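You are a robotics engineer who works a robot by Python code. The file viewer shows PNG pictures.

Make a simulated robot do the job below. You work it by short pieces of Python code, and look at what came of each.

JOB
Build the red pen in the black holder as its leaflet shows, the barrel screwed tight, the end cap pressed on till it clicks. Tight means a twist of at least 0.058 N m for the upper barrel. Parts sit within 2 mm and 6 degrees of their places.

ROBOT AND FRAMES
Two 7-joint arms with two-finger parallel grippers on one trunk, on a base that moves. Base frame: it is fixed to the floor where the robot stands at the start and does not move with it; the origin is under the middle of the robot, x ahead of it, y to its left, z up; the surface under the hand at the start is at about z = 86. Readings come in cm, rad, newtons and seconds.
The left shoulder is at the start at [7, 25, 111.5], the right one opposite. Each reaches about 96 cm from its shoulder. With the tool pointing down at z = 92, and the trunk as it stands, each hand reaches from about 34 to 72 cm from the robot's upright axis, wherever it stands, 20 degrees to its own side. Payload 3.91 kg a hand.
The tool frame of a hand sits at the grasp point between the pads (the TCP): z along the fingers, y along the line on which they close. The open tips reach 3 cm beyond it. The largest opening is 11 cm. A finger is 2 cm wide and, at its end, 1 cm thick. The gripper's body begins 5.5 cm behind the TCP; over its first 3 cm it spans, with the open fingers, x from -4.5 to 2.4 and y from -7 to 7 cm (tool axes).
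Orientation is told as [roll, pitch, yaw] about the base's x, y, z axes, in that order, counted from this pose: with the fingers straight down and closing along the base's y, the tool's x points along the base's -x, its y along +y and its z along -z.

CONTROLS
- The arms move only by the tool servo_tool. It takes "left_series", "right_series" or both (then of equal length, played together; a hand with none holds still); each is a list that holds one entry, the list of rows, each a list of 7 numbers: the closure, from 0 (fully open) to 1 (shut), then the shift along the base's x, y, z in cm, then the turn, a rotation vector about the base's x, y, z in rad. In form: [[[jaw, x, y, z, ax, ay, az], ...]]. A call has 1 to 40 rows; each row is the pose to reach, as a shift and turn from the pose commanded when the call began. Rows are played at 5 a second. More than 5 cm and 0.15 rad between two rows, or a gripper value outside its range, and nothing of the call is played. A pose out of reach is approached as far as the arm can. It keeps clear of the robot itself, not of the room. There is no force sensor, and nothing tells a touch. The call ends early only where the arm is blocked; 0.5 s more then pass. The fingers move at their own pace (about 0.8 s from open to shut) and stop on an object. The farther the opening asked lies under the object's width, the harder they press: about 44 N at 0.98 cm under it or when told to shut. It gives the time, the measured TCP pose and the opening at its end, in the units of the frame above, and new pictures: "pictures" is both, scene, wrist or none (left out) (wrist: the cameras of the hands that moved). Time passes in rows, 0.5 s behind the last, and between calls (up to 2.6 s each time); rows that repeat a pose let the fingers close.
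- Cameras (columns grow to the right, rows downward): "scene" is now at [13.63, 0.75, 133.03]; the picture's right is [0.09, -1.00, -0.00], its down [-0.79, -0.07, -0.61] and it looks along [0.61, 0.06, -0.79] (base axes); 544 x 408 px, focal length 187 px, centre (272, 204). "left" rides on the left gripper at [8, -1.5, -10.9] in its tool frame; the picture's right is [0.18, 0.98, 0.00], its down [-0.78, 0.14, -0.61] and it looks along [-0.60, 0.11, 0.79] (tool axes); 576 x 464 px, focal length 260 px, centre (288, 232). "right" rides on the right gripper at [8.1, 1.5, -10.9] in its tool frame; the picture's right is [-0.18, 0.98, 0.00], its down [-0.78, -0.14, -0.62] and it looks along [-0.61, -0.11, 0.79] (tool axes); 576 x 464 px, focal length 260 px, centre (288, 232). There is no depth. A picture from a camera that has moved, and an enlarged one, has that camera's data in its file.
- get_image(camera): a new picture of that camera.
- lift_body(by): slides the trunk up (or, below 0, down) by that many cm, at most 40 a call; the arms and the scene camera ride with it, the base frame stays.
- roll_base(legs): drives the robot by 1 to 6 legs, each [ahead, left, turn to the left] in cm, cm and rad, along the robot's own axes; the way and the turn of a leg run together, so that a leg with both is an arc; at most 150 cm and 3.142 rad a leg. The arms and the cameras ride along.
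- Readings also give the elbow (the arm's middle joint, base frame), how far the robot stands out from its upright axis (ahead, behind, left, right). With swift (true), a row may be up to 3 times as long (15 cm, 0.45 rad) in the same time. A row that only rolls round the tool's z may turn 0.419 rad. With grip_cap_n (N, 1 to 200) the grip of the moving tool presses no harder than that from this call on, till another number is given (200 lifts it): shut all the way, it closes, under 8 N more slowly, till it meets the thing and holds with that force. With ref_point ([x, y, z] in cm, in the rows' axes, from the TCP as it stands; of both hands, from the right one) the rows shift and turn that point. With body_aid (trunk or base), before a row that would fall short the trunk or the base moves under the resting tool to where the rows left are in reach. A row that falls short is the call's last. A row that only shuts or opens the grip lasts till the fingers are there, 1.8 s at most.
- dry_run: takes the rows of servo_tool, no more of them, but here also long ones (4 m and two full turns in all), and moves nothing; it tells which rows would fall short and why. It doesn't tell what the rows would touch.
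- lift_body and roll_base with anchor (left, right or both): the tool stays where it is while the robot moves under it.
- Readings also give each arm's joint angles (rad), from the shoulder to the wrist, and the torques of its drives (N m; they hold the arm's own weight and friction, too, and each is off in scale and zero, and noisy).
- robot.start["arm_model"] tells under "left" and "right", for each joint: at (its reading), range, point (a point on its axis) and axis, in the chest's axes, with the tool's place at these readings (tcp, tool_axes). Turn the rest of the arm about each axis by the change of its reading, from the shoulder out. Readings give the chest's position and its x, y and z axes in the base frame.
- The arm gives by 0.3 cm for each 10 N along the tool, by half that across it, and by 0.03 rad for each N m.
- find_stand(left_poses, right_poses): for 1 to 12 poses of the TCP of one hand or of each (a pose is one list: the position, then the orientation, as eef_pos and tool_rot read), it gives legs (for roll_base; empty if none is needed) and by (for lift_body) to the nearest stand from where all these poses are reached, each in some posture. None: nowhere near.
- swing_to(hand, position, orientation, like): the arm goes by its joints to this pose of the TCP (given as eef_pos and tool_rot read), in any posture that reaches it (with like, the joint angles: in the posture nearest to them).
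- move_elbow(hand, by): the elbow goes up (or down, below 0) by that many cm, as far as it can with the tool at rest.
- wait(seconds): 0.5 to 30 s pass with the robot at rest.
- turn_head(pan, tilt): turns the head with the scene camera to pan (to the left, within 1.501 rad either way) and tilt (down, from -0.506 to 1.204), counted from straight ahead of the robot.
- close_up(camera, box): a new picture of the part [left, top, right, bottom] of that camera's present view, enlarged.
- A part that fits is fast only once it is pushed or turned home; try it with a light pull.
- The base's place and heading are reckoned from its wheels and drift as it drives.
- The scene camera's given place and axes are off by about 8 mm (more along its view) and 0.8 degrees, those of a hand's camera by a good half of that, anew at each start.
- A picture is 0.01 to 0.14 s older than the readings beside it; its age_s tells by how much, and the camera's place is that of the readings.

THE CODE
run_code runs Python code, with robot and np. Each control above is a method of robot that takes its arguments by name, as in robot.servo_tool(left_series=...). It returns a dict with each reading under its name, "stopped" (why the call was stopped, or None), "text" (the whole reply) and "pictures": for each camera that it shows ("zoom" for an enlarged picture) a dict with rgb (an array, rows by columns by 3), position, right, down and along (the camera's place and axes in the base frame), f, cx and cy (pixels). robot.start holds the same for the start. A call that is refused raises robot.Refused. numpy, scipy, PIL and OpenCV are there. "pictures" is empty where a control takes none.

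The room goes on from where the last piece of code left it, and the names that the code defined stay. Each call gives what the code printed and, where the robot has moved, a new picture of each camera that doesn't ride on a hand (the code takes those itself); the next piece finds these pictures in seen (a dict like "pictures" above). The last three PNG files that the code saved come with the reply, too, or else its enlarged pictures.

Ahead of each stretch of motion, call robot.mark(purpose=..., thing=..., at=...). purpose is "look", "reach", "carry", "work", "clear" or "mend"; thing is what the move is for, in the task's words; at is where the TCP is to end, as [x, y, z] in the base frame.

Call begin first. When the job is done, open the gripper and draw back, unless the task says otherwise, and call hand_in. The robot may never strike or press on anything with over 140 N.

Request:
begin()

```text
The code runs in /workdir/runs/start0.
t: 0.0
left_eef_pos: [54.42, 20.88, 121.9]
left_tool_rot: [0.001, 0.0, 0.001]
left_gripper_width: 11.03
left_joint angles: [1.977, 0.689, -1.349, 1.634, -1.197, 2.011, -2.077]
left_joint torques: [22.46, -2.69, 9.66, -3.19, 0.13, -0.13, 0.07]
left_elbow: [36.29, 48.76, 124.92]
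right_eef_pos: [46.91, -17.52, 122.16]
right_tool_rot: [0.0, 0.001, 0.0]
right_gripper_width: 10.99
right_joint angles: [1.976, 0.691, -1.255, 1.838, -1.079, 2.011, -1.833]
right_joint torques: [13.38, -1.87, 4.87, -4.7, 0.08, -0.01, -0.05]
right_elbow: [36.31, -48.97, 124.69]
trunk travel left (down, up): [-55.0, 39.0]
robot x, y, heading: [-0.05, -0.0, -0.004]
stands out: [60.0, 29.0, 56.9, 56.9]
chest position: [0.39, -0.03, 111.43]
chest axes: [[1.0, 0.0, -0.0039], [0.0, 1.0, -0.0001], [0.0039, 0.0001, 1.0]]
head pan, tilt: [0.091, 0.909]
at 0 s; pictures: scene
```

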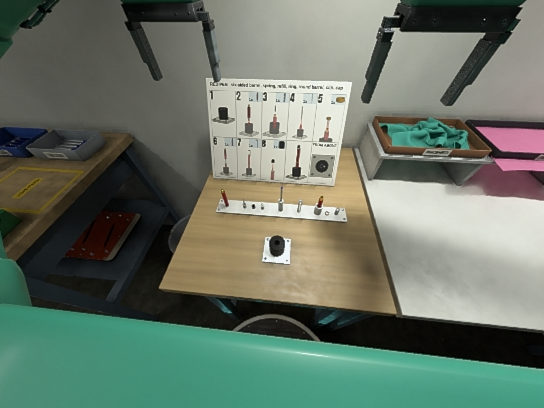

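```python
from PIL import Image
import json
print(robot.start.keys())
print(robot.start['text'] if 'text' in robot.start else '')
def sv(p,name,scale=1):
    im=Image.fromarray(p['rgb'])
    if scale!=1: im=im.resize((int(im.width*scale),int(im.height*scale)),Image.LANCZOS)
    im.save(name)
r=robot.close_up(camera='scene',box=[200,72,360,192]); z1=r['pictures']['zoom']; print(z1['rgb'].shape,{k:v for k,v in z1.items() if k!='rgb'}); sv(z1,'a.png')
r=robot.close_up(camera='scene',box=[205,170,355,280]); z2=r['pictures']['zoom']; sv(z2,'b.png')
print(r['text'])
print(robot.start['arm_model'])
```

```text
dict_keys(['stopped', 'text', 't', 'left_eef_pos', 'left_tool_rot', 'left_gripper_width', 'left_joint angles', 'left_joint torques', 'left_elbow', 'right_eef_pos', 'right_tool_rot', 'right_gripper_width', 'right_joint angles', 'right_joint torques', 'right_elbow', 'trunk travel left (down, up)', 'robot x, y, heading', 'stands out', 'chest position', 'chest axes', 'head pan, tilt', 'pictures', 'arm_model'])
t: 0.0
left_eef_pos: [54.42, 20.88, 121.9]
left_tool_rot: [0.001, 0.0, 0.001]
left_gripper_width: 11.03
left_joint angles: [1.977, 0.689, -1.349, 1.634, -1.197, 2.011, -2.077]
left_joint torques: [22.46, -2.69, 9.66, -3.19, 0.13, -0.13, 0.07]
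left_elbow: [36.29, 48.76, 124.92]
right_eef_pos: [46.91, -17.52, 122.16]
right_tool_rot: [0.0, 0.001, 0.0]
right_gripper_width: 10.99
right_joint angles: [1.976, 0.691, -1.255, 1.838, -1.079, 2.011, -1.833]
right_joint torques: [13.38, -1.87, 4.87, -4.7, 0.08, -0.01, -0.05]
right_elbow: [36.31, -48.97, 124.69]
trunk travel left (down, up): [-55.0, 39.0]
robot x, y, heading: [-0.05, -0.0, -0.004]
stands out: [60.0, 29.0, 56.9, 56.9]
chest position: [0.39, -0.03, 111.43]
chest axes: [[1.0, 0.0, -0.0039], [0.0, 1.0, -0.0001], [0.0039, 0.0001, 1.0]]
head pan, tilt: [0.091, 0.909]
(408, 544, 3) {'position': array([ 13.63,   0.75, 133.03]), 'right': array([ 9.030e-02, -9.959e-01, -3.000e-04]), 'down': array([-0.7877, -0.0713, -0.6119]), 'along': array([ 0.6093,  0.0555, -0.791 ]), 'f': 635.0, 'cx': 244.8, 'cy': 448.8, 'age_s': 0.047}
3.63 times; it has an f, cx and cy of its own
{'left': {'at': [1.97763, 0.68906, -1.34896, 1.63293, -1.19695, 2.01062, -2.07694], 'range': [[-1.15192, 2.96706], [-0.40143, 2.56563], [-2.56563, 2.56563], [0.03491, 2.51327], [-2.86234, 2.86234], [-2.00713, 2.00713], [-3.00197, 3.00197]], 'point': [[6.57, 17.43, 0.06], [6.57, 24.99, 0.06], [15.06, 32.62, 3.76], [35.84, 48.92, 13.28], [42.47, 40.73, 19.04], [53.44, 20.83, 29.84], [53.48, 20.82, 24.34]], 'axis': [[0.0, -1.0, -0.0001], [-0.3992, -0.0001, 0.9169], [-0.7077, -0.6358, -0.3082], [0.5176, -0.1697, -0.8386], [-0.436, 0.791, -0.4292], [0.8744, 0.4852, 0.0061], [-0.0071, 0.0003, 1.0]], 'slides': [False, False, False, False, False, False, False], 'tcp': [53.58, 20.82, 10.84], 'tool_axes': [[-1.0, -0.0004, -0.0071], [-0.0004, 1.0, -0.0003], [0.0071, -0.0003, -1.0]]}, 'right': {'at': [1.97501, 0.69063, -1.25454, 1.83731, -1.07809, 2.00992, -1.8319], 'range': [[-1.15192, 2.96706], [-0.40143, 2.56563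], [-2.56563, 2.56563], [0.03491, 2.51327], [-2.86234, 2.86234], [-2.00713, 2.00713], [-3.00197, 3.00197]], 'point': [[6.57, -17.45, 0.06], [6.57, -25.01, 0.06], [15.06, -32.65, 3.73], [35.74, -49.02, 13.34], [40.06, -39.51, 19.26], [45.87, -17.51, 30.0], [45.9, -17.51, 24.5]], 'axis': [[0.0, -1.0, -0.0001], [0.3968, 0.0001, -0.9179], [0.7076, -0.637, 0.3059], [-0.559, -0.2398, 0.7937], [0.2307, 0.8745, 0.4267], [-0.9661, 0.258, -0.0065], [0.0067, 0.0, -1.0]], 'slides': [False, False, False, False, False, False, False], 'tcp': [45.99, -17.51, 11.0], 'tool_axes': [[-1.0, 0.0, -0.0067], [0.0, 1.0, 0.0], [0.0067, 0.0, -1.0]]}}
at 0 s; pictures: a.png, b.png
```

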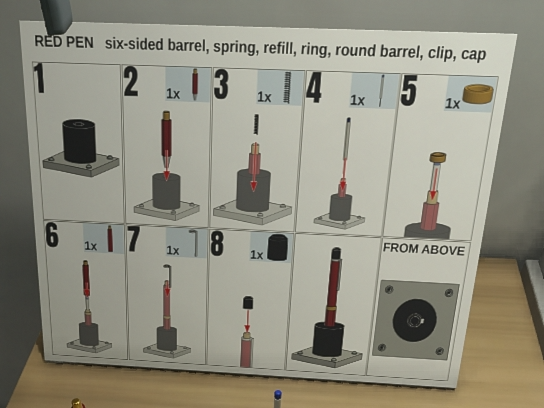

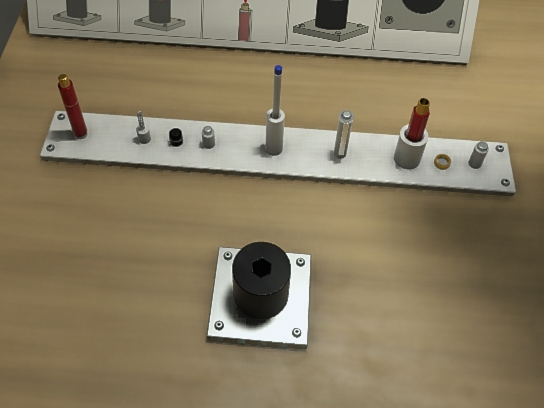

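```python
def cu(box,cam='scene'):
    return robot.close_up(camera=cam,box=box)['pictures']['zoom']
z=cu([205,86,285,146]); sv(z,'a.png',2)
z=cu([275,86,355,146]); sv(z,'b.png',2)
z=cu([207,130,287,190]); sv(z,'c.png',2)
```

```text
at 0 s; pictures: a.png, b.png, c.png
```

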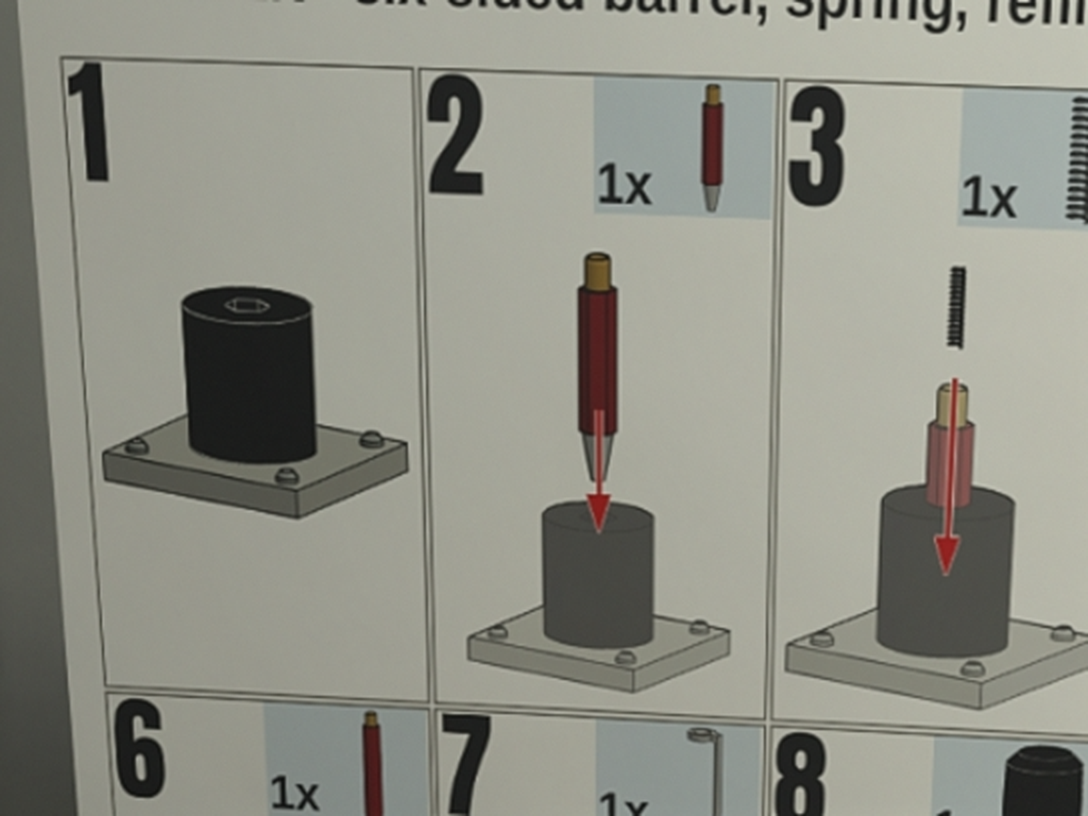

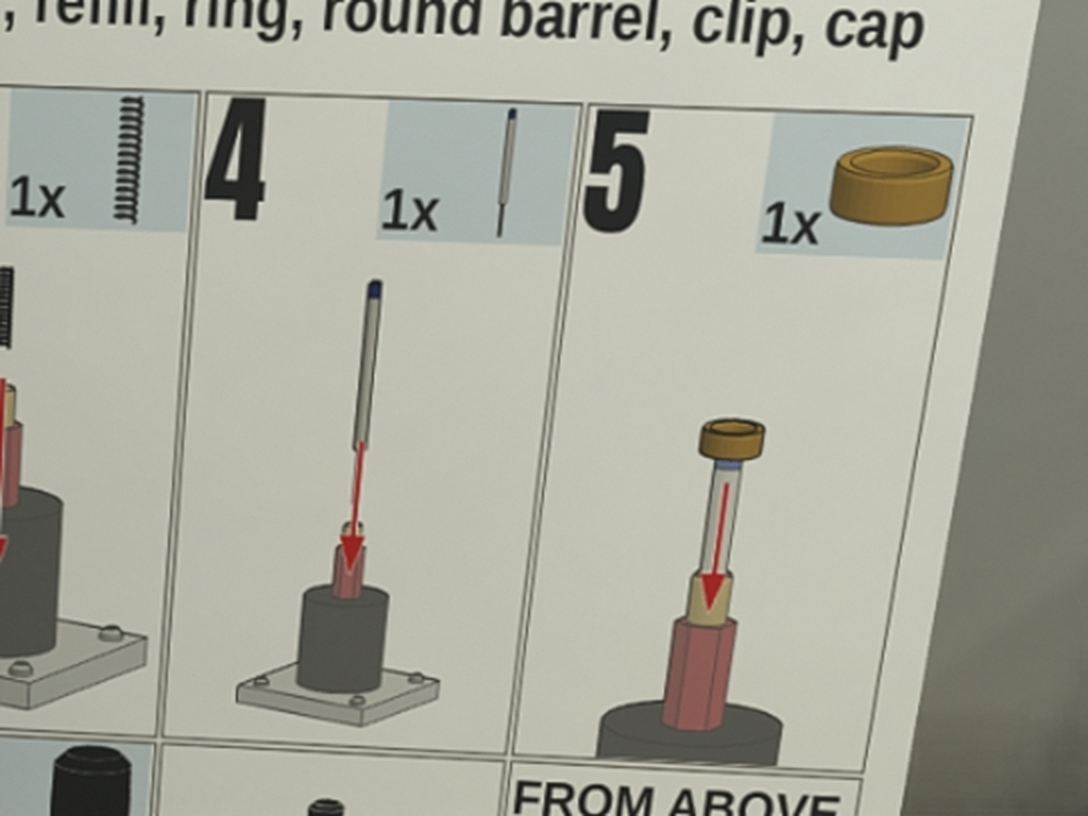

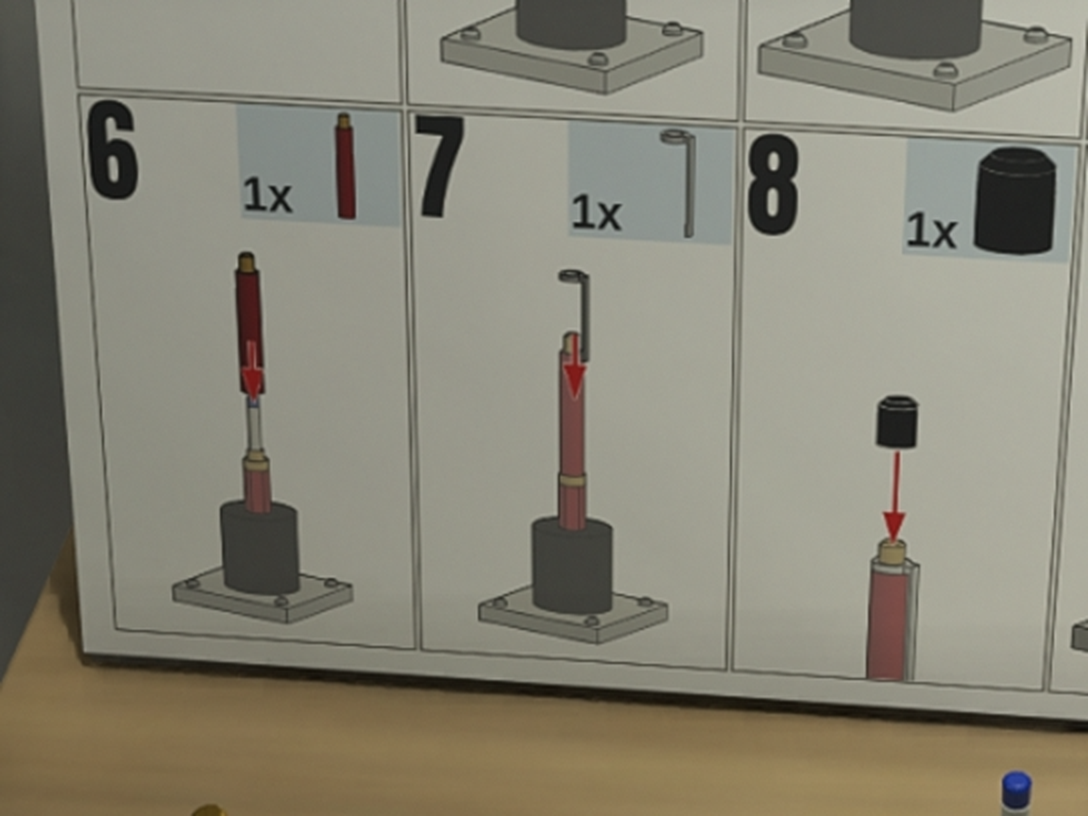

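```python
z=cu([270,130,350,190]); sv(z,'a.png',2)
z=cu([212,175,292,235]); sv(z,'b.png',2); zA=z
z=cu([272,175,352,235]); sv(z,'c.png',2); zB=z
```

```text
at 0 s; pictures: a.png, b.png, c.png
```

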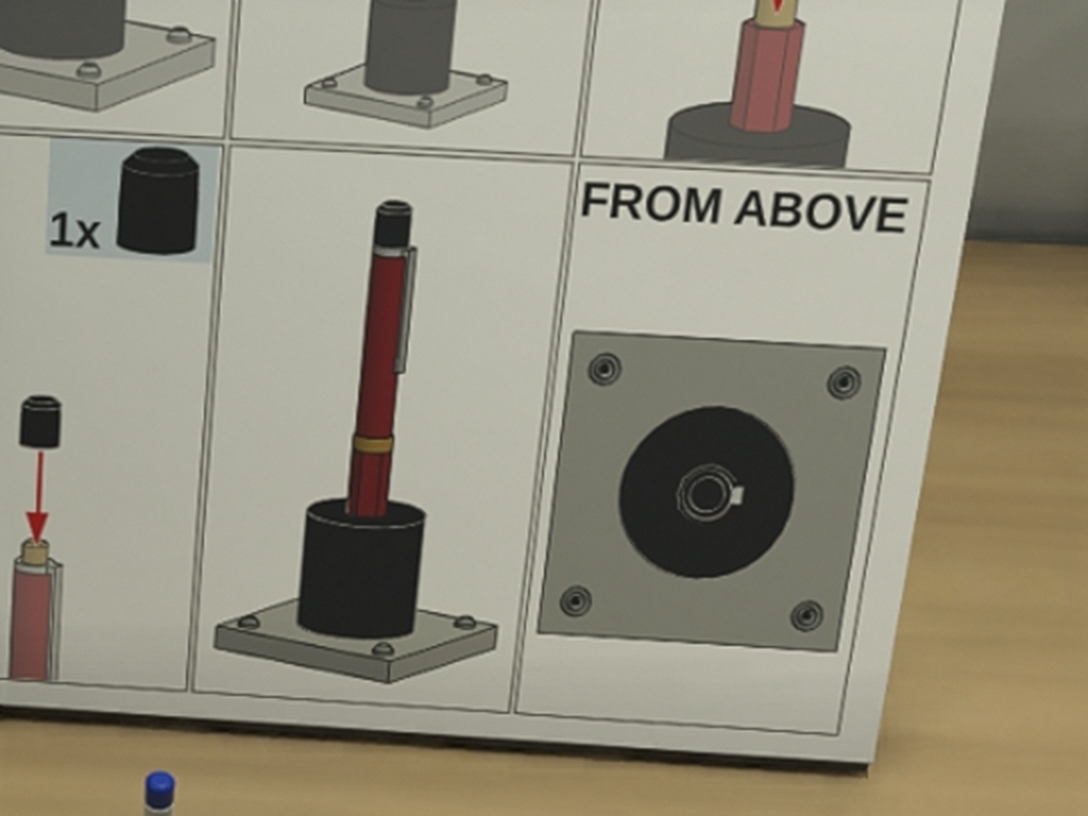

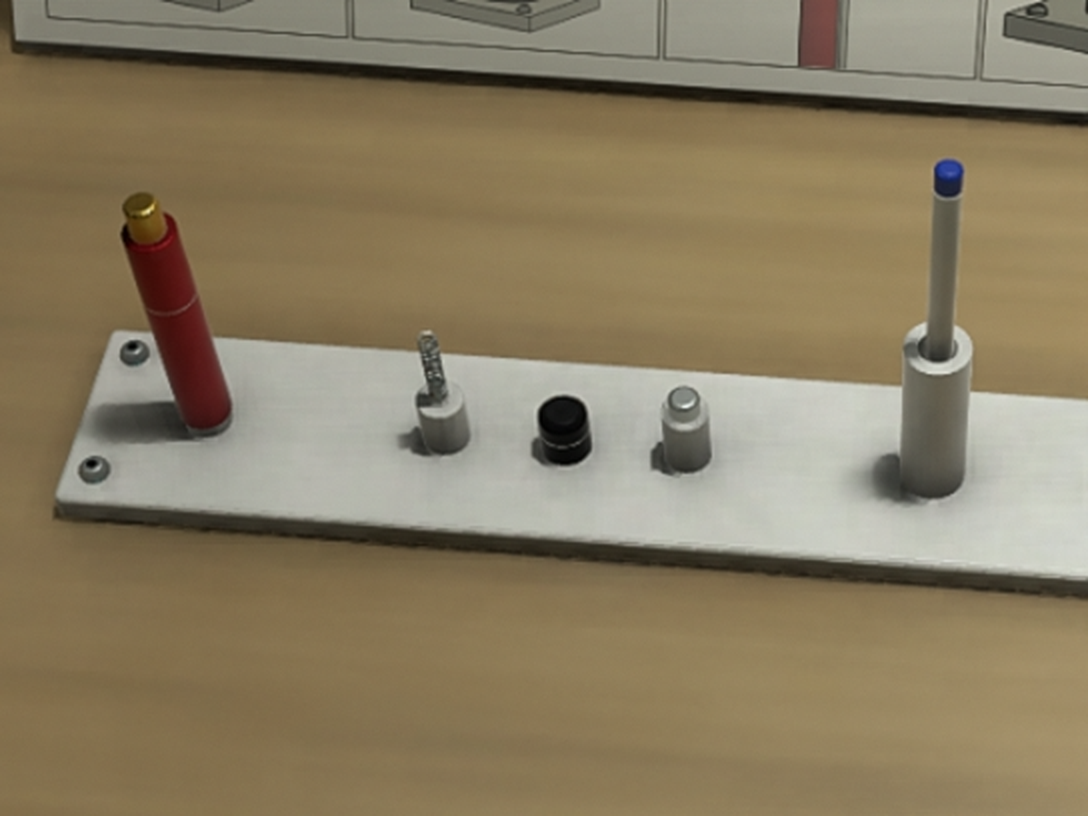

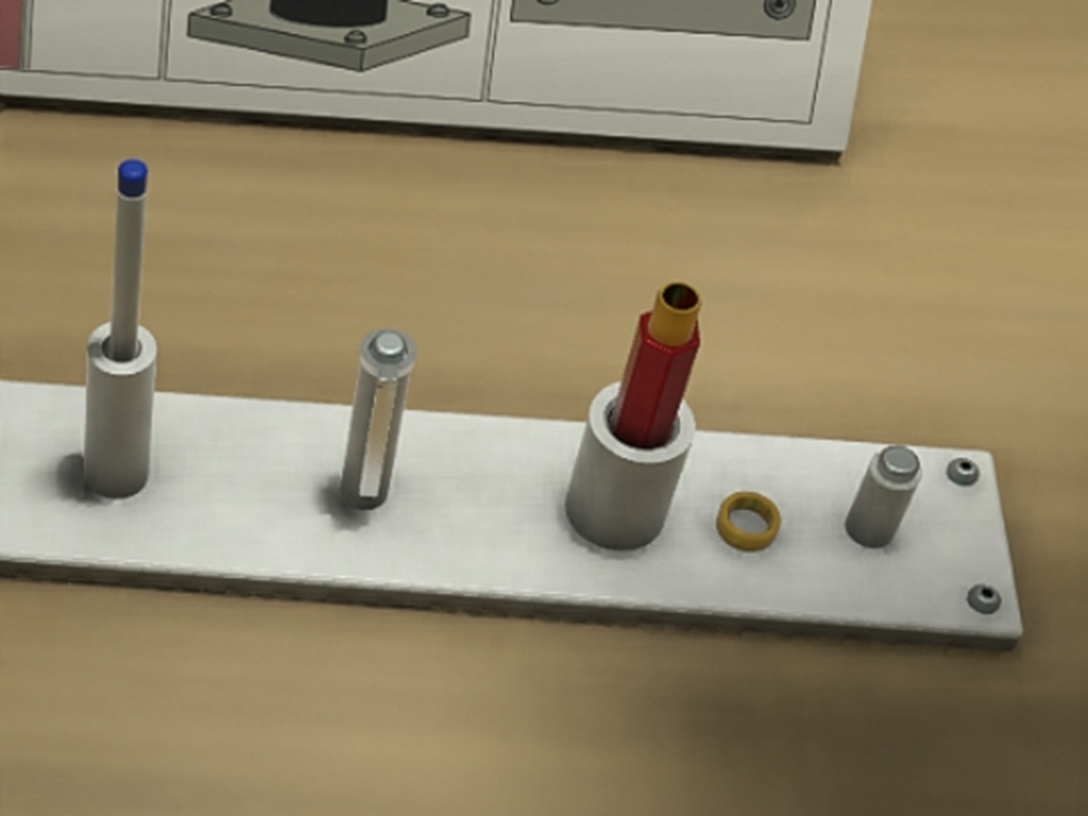

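```python
zH=cu([247,225,307,270]); sv(zH,'a.png',2)
pl=robot.get_image(camera='left')['pictures']['left']; sv(pl,'b.png',2)
pr=robot.get_image(camera='right')['pictures']['right']; sv(pr,'c.png',2)
for p in (pl,pr): print({k:v for k,v in p.items() if k!='rgb'})
```

```text
{'position': array([ 46.39,  19.32, 132.82]), 'right': array([-1.783e-01,  9.840e-01, -4.000e-04]), 'down': array([0.7763, 0.1409, 0.6144]), 'along': array([ 0.6046,  0.1093, -0.789 ]), 'f': 260.5, 'cx': 288.0, 'cy': 232.0, 'age_s': 0.036}
{'position': array([ 38.93, -15.92, 133.01]), 'right': array([ 1.785e-01,  9.839e-01, -1.000e-04]), 'down': array([ 0.7754, -0.1406,  0.6156]), 'along': array([ 0.6057, -0.11  , -0.788 ]), 'f': 260.5, 'cx': 288.0, 'cy': 232.0, 'age_s': 0.028}
at 0 s; pictures: a.png, b.png, c.png
```

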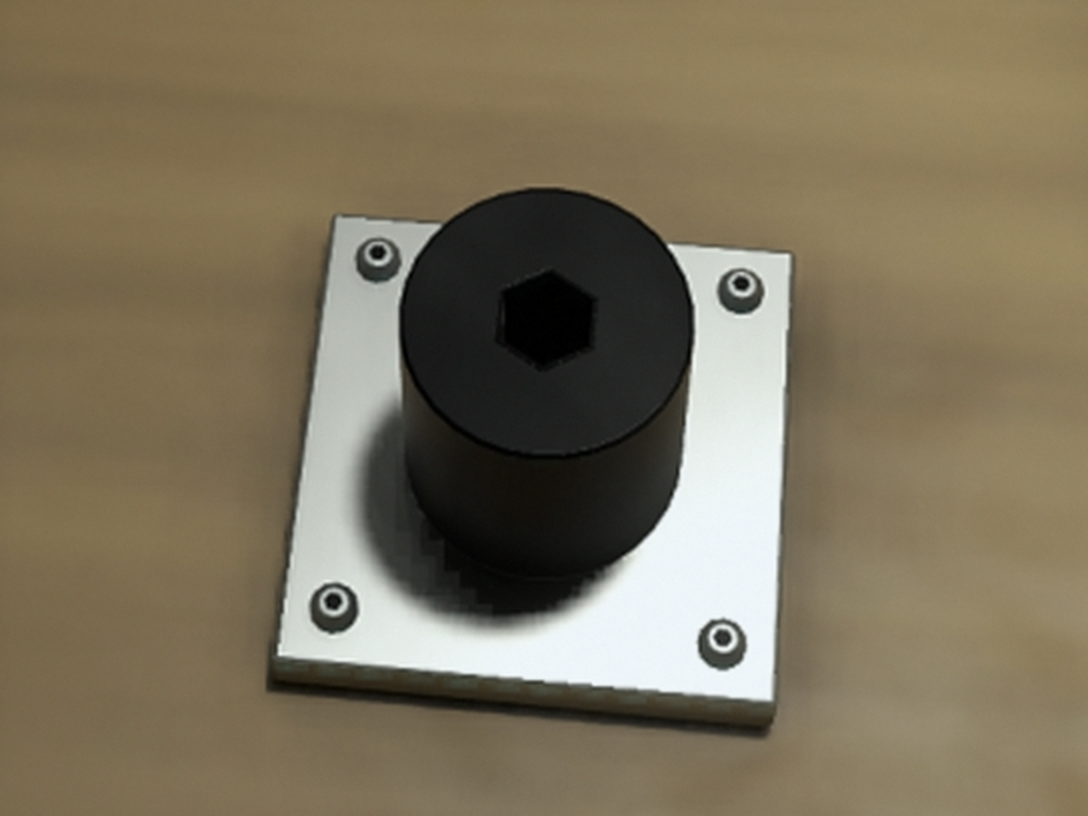

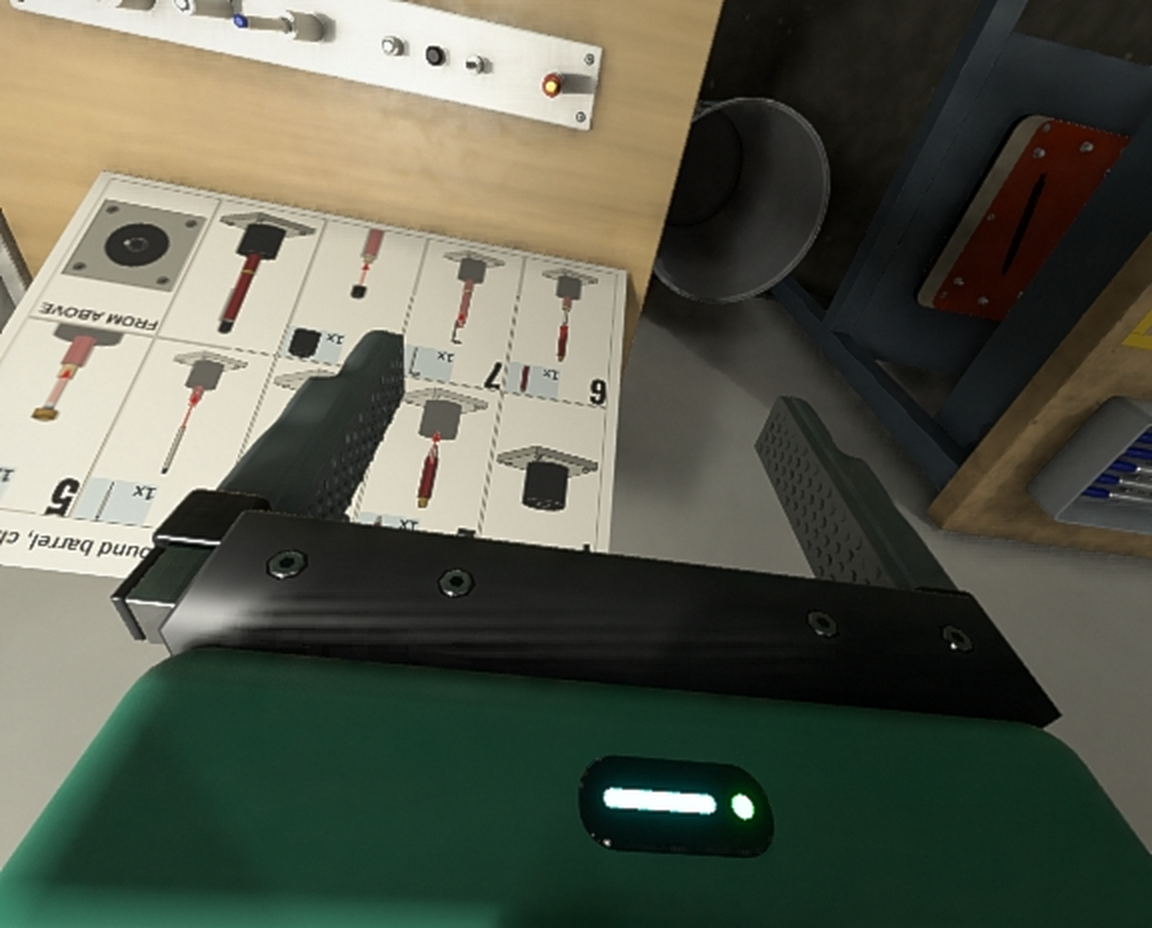

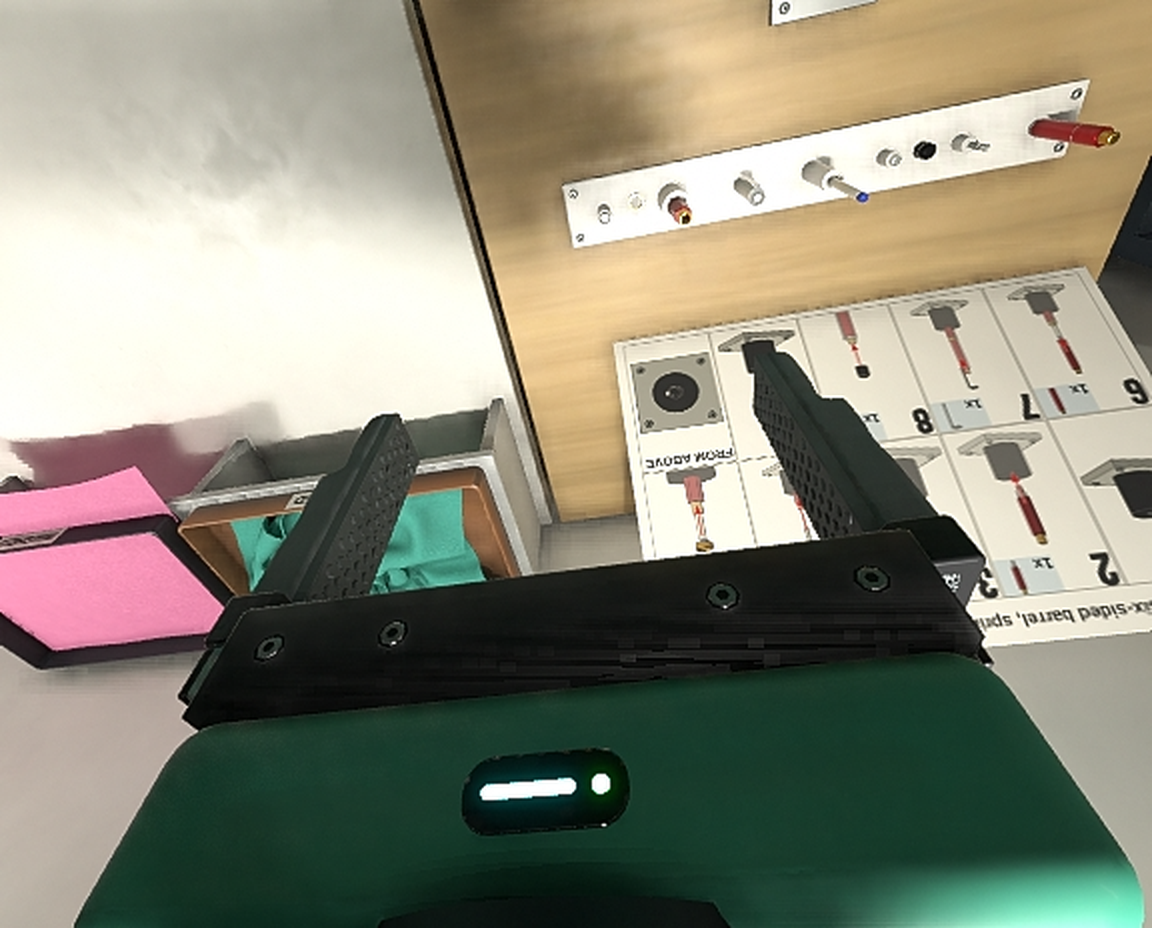

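```python
import os, pickle
import cv2
from scipy.spatial.transform import Rotation as Rot
np.set_printoptions(precision=3,suppress=True,linewidth=160)
DB={}
state=dict(robot.start)
def shot(name,cam,box=None):
    if box is None:
        r=robot.get_image(camera=cam); p=r['pictures'][cam]
    else:
        r=robot.close_up(camera=cam,box=[float(b) for b in box]); p=r['pictures']['zoom']
    p=dict(p); p['cam']=cam; p['box']=box
    p['state']={k:state[k] for k in state if k not in('pictures','text','arm_model')}
    DB[name]=p
    return p
def ray(p,u,v):
    d=p['along']+p['right']*(u-p['cx'])/p['f']+p['down']*(v-p['cy'])/p['f']
    return np.array(p['position']),d/np.linalg.norm(d)
def onz(p,u,v,z):
    o,d=ray(p,u,v); return o+d*(z-o[2])/d[2]
def proj(p,X):
    d=np.array(X)-p['position']; z=d@p['along']
    return np.array([p['cx']+p['f']*(d@p['right'])/z,p['cy']+p['f']*(d@p['down'])/z]).T
def tri(rays):
    A=np.zeros((3,3));b=np.zeros(3)
    for o,d in rays:
        M=np.eye(3)-np.outer(d,d);A+=M;b+=M@o
    X=np.linalg.solve(A,b)
    return X,[float(np.linalg.norm(np.cross(X-o,d))) for o,d in rays]
r=robot.close_up(camera='right',box=[272,60,368,137]); print(r.keys()); print(r['text'])
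a=shot('r0a','right',[272,60,368,137.33]); sv(a,'a.png',2)
b=shot('r0b','right',[360,50,456,127.33]); sv(b,'b.png',2)
c=shot('r0c','right',[468,24,564,101.33]); sv(c,'c.png',2)
for p in (a,b,c): print(p['rgb'].shape,p['f'],p['cx'],p['cy'])
```

```text
dict_keys(['stopped', 'text', '6.00 times; it has an f, cx and cy of its own', 'pictures'])
6.00 times; it has an f, cx and cy of its own
(464, 576, 3) 1563.1 96.0 1032.1
(464, 576, 3) 1563.1 -432.0 1092.1
(464, 576, 3) 1563.1 -1080.0 1248.1
at 0 s; pictures: a.png, b.png, c.png
```

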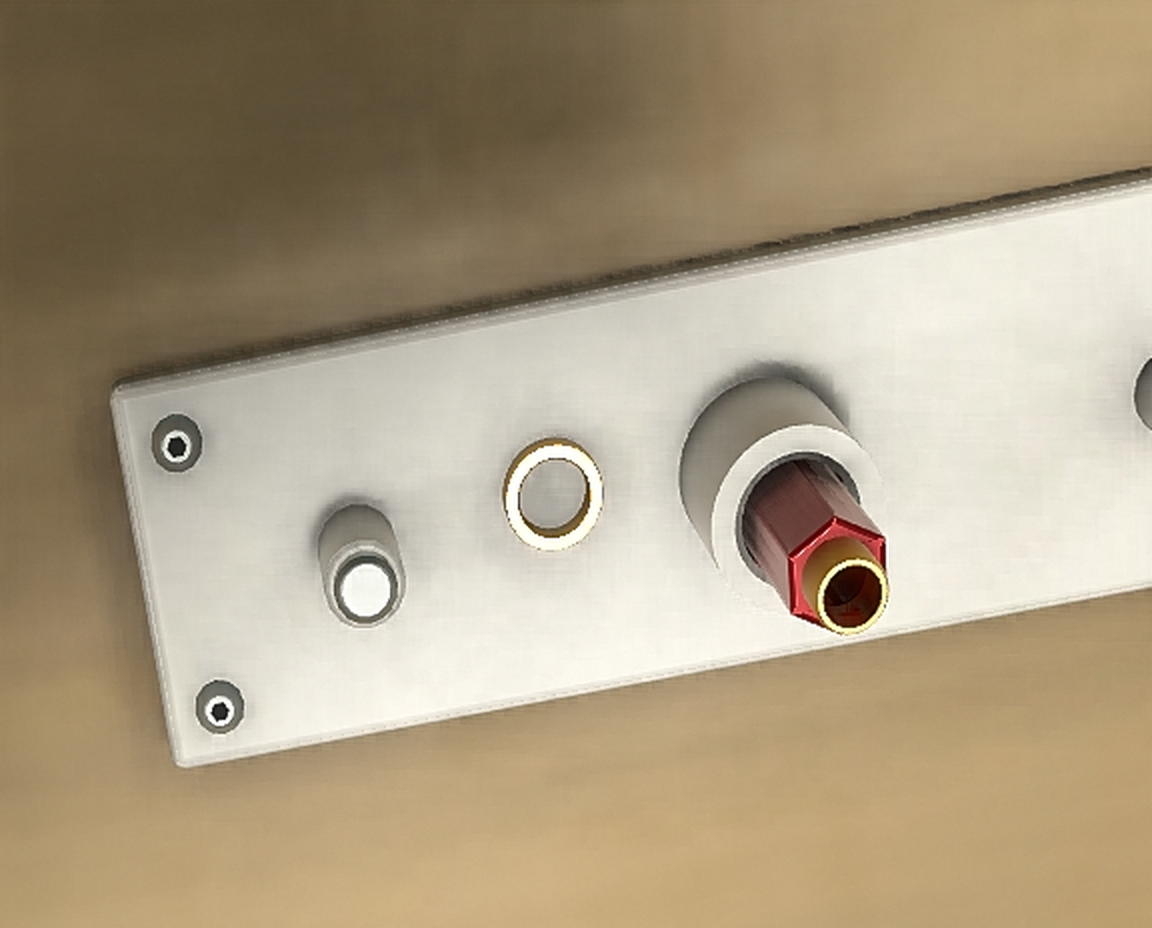

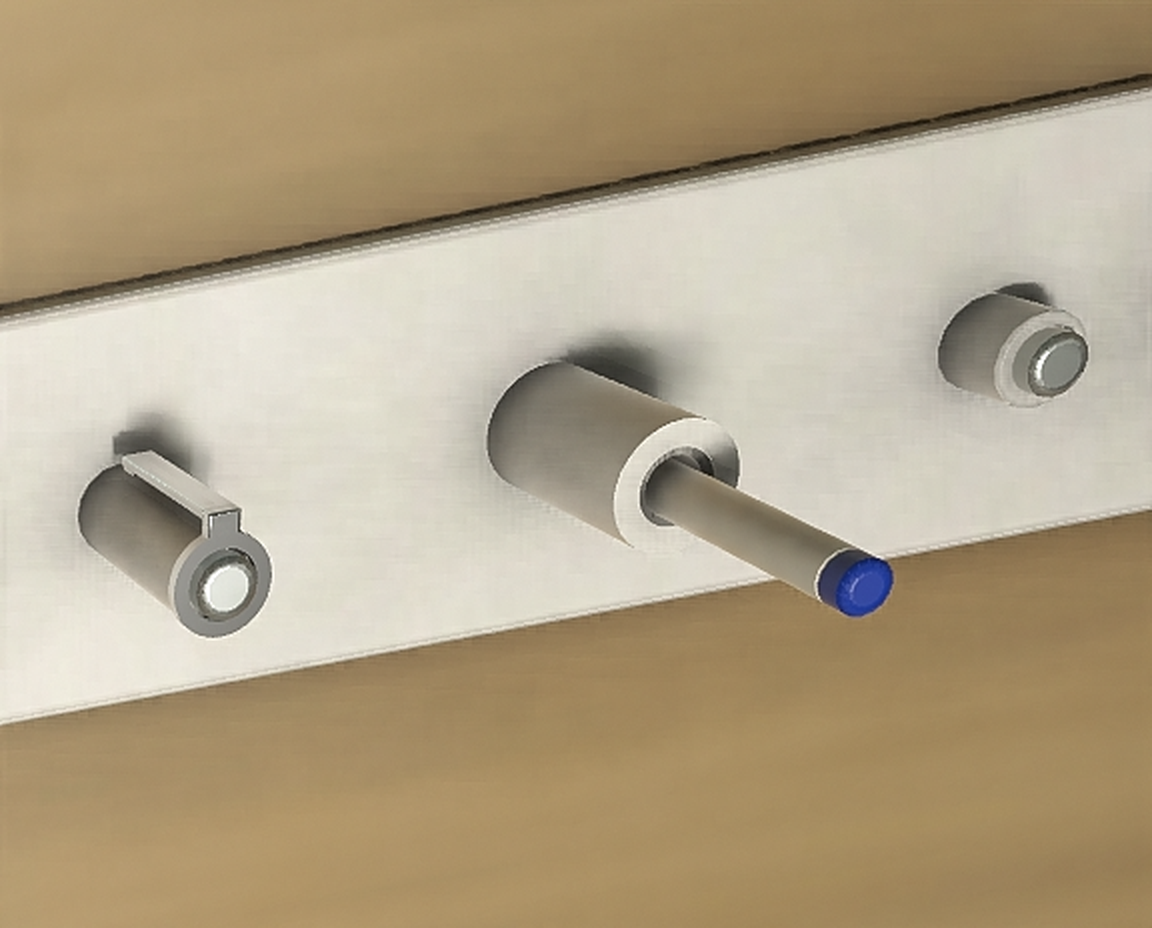

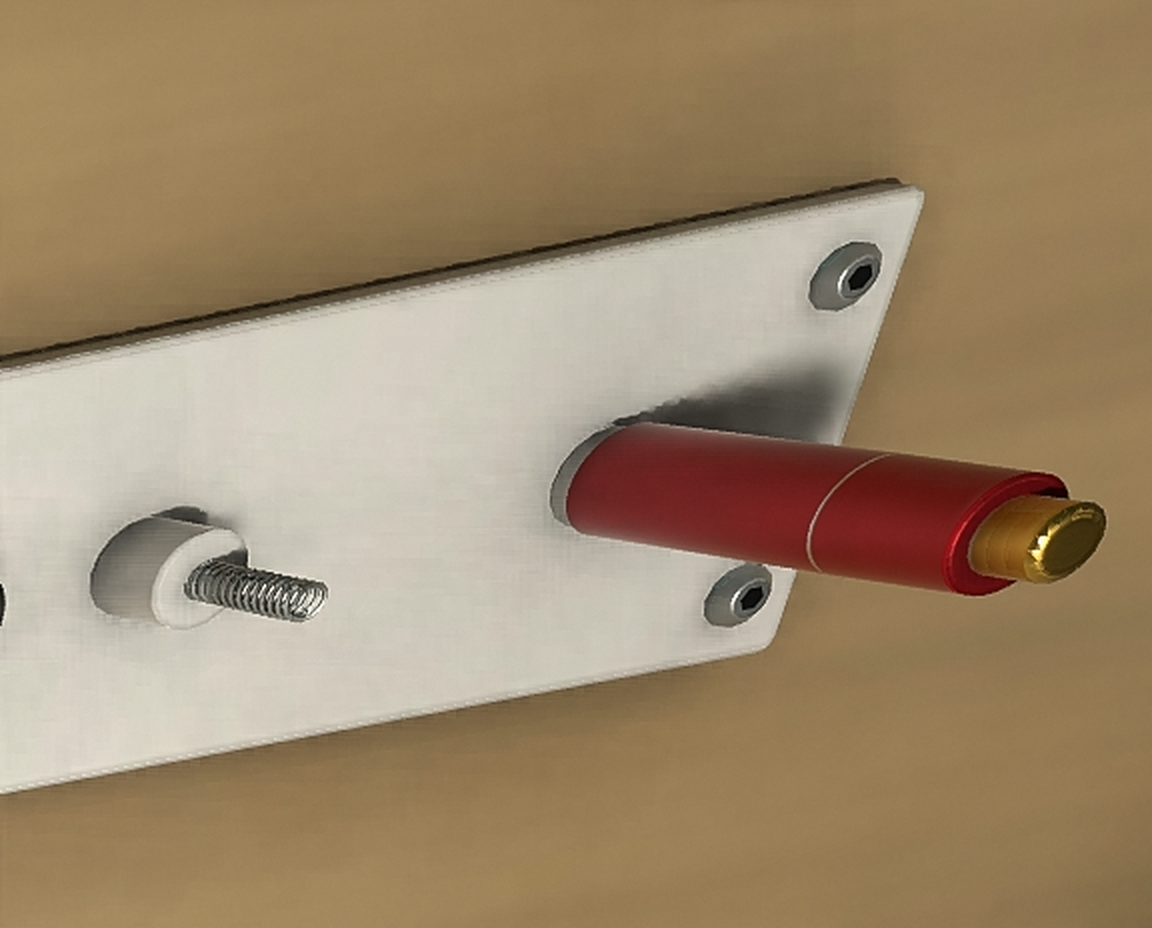

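```python
def zoomat(name,cam,u,v):
    W,H=(544,408) if cam=='scene' else (576,464)
    w,h=W/6,H/6
    l=min(max(u-w/2,0),W-w); t=min(max(v-h/2,0),H-h)
    return shot(name,cam,[l,t,l+w,t+h])
a=zoomat('l0a','left',265,40); sv(a,'a.png',2)
b=zoomat('l0b','left',190,20); sv(b,'b.png',2)
c=zoomat('l0c','left',40,20); sv(c,'c.png',2)
d=zoomat('l0d','left',120,20)
for p in (a,b,c): print(p['rgb'].shape,p['f'],p['cx'],p['cy'])
```

```text
(464, 576, 3) 1561.7 425.9 1383.0
(464, 576, 3) 1563.1 876.0 1392.0
(464, 576, 3) 1563.1 1728.0 1392.0
at 0 s; pictures: a.png, b.png, c.png
```

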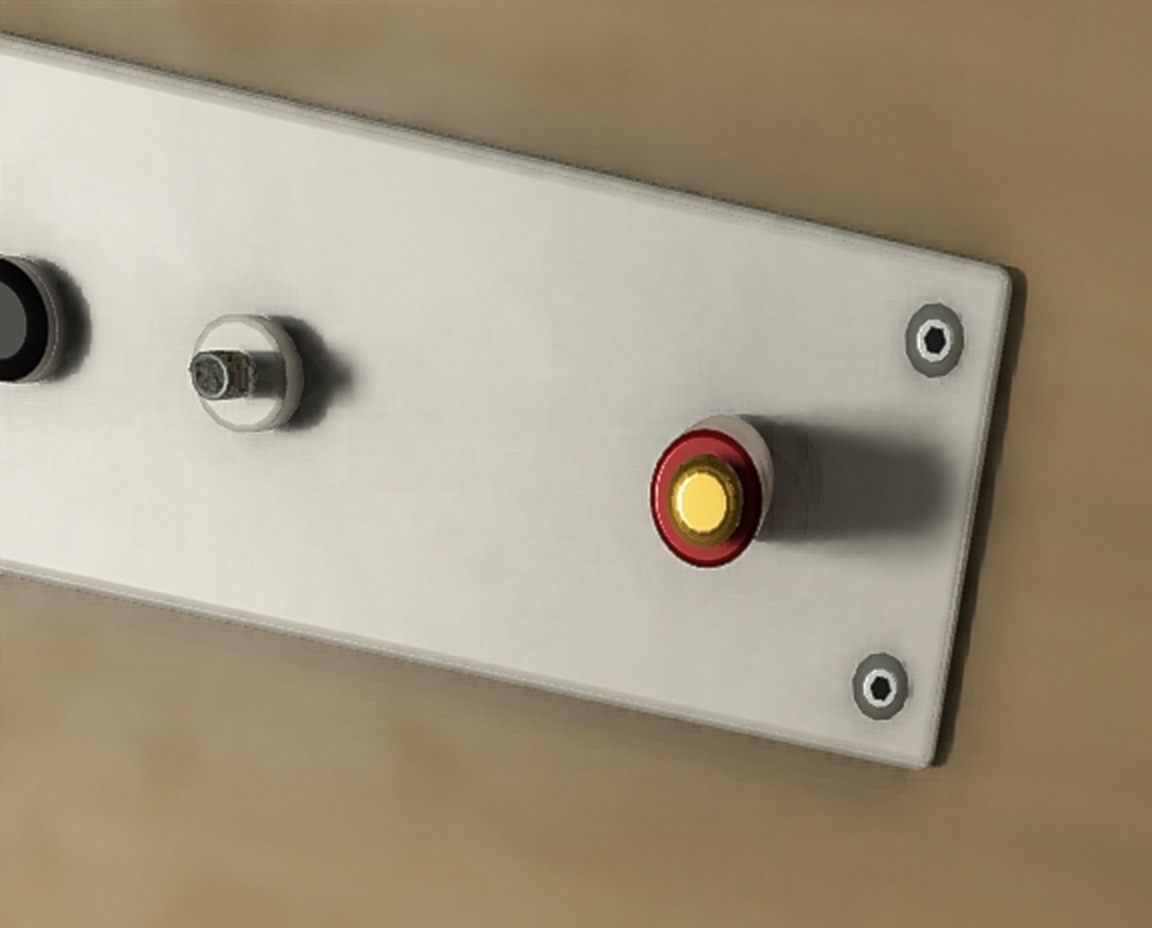

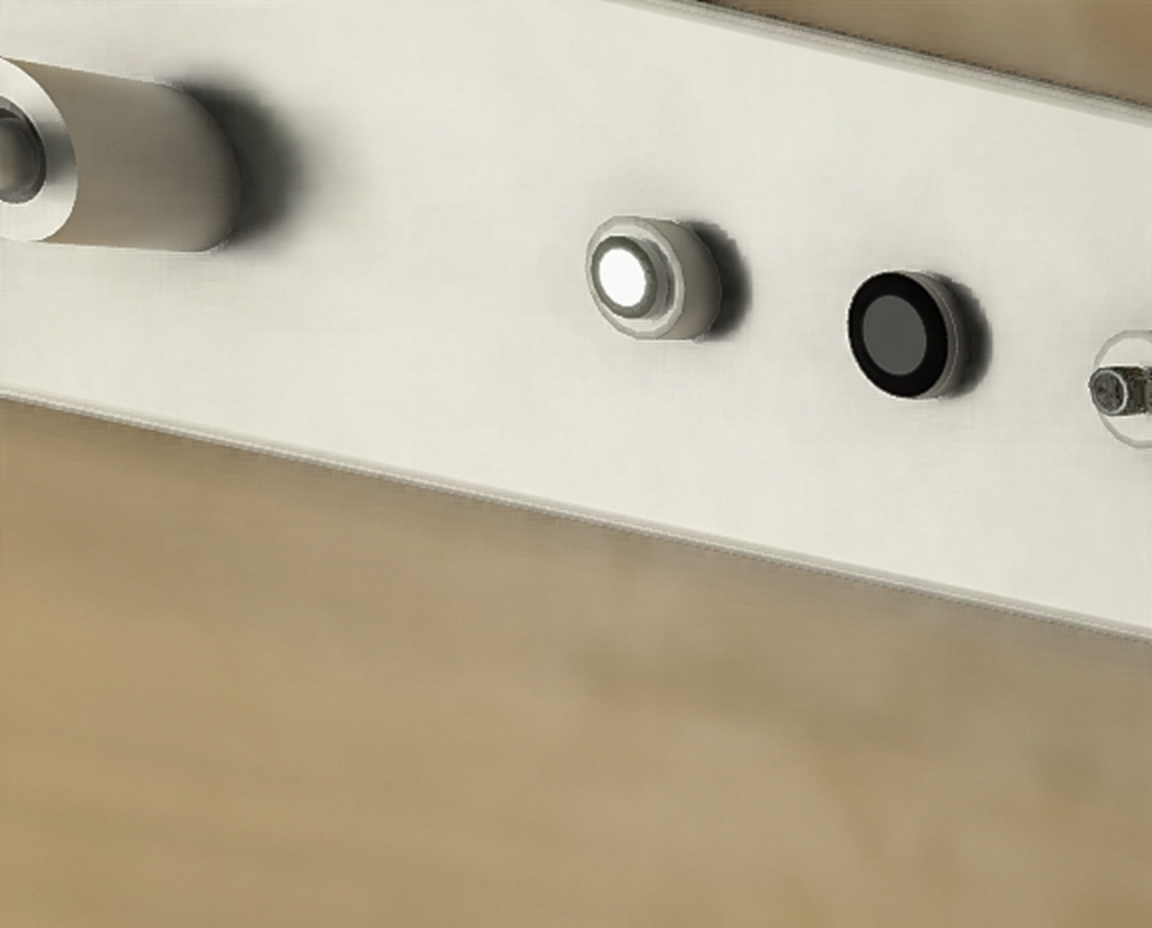

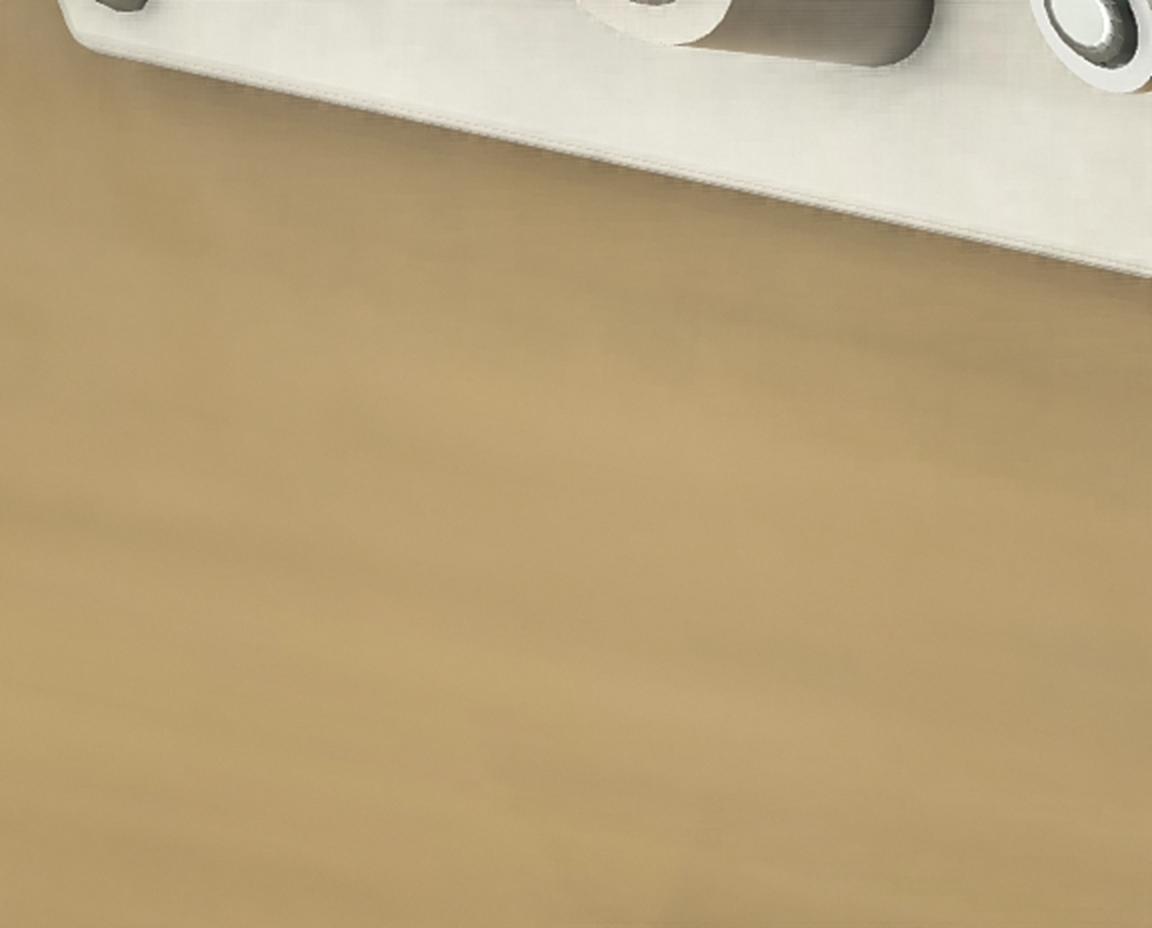

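```python
a=zoomat('r0d','right',462,76); sv(a,'a.png',2)
b=zoomat('r0e','right',410,10); sv(b,'b.png',2)
sv(DB['l0d'],'c.png',2)
s0=shot('s0','scene')
zoomat('s0a','scene',252,205); zoomat('s0b','scene',312,205); zoomat('s0h','scene',277,248)
```

```text
at 0 s; pictures: a.png, b.png, c.png
```

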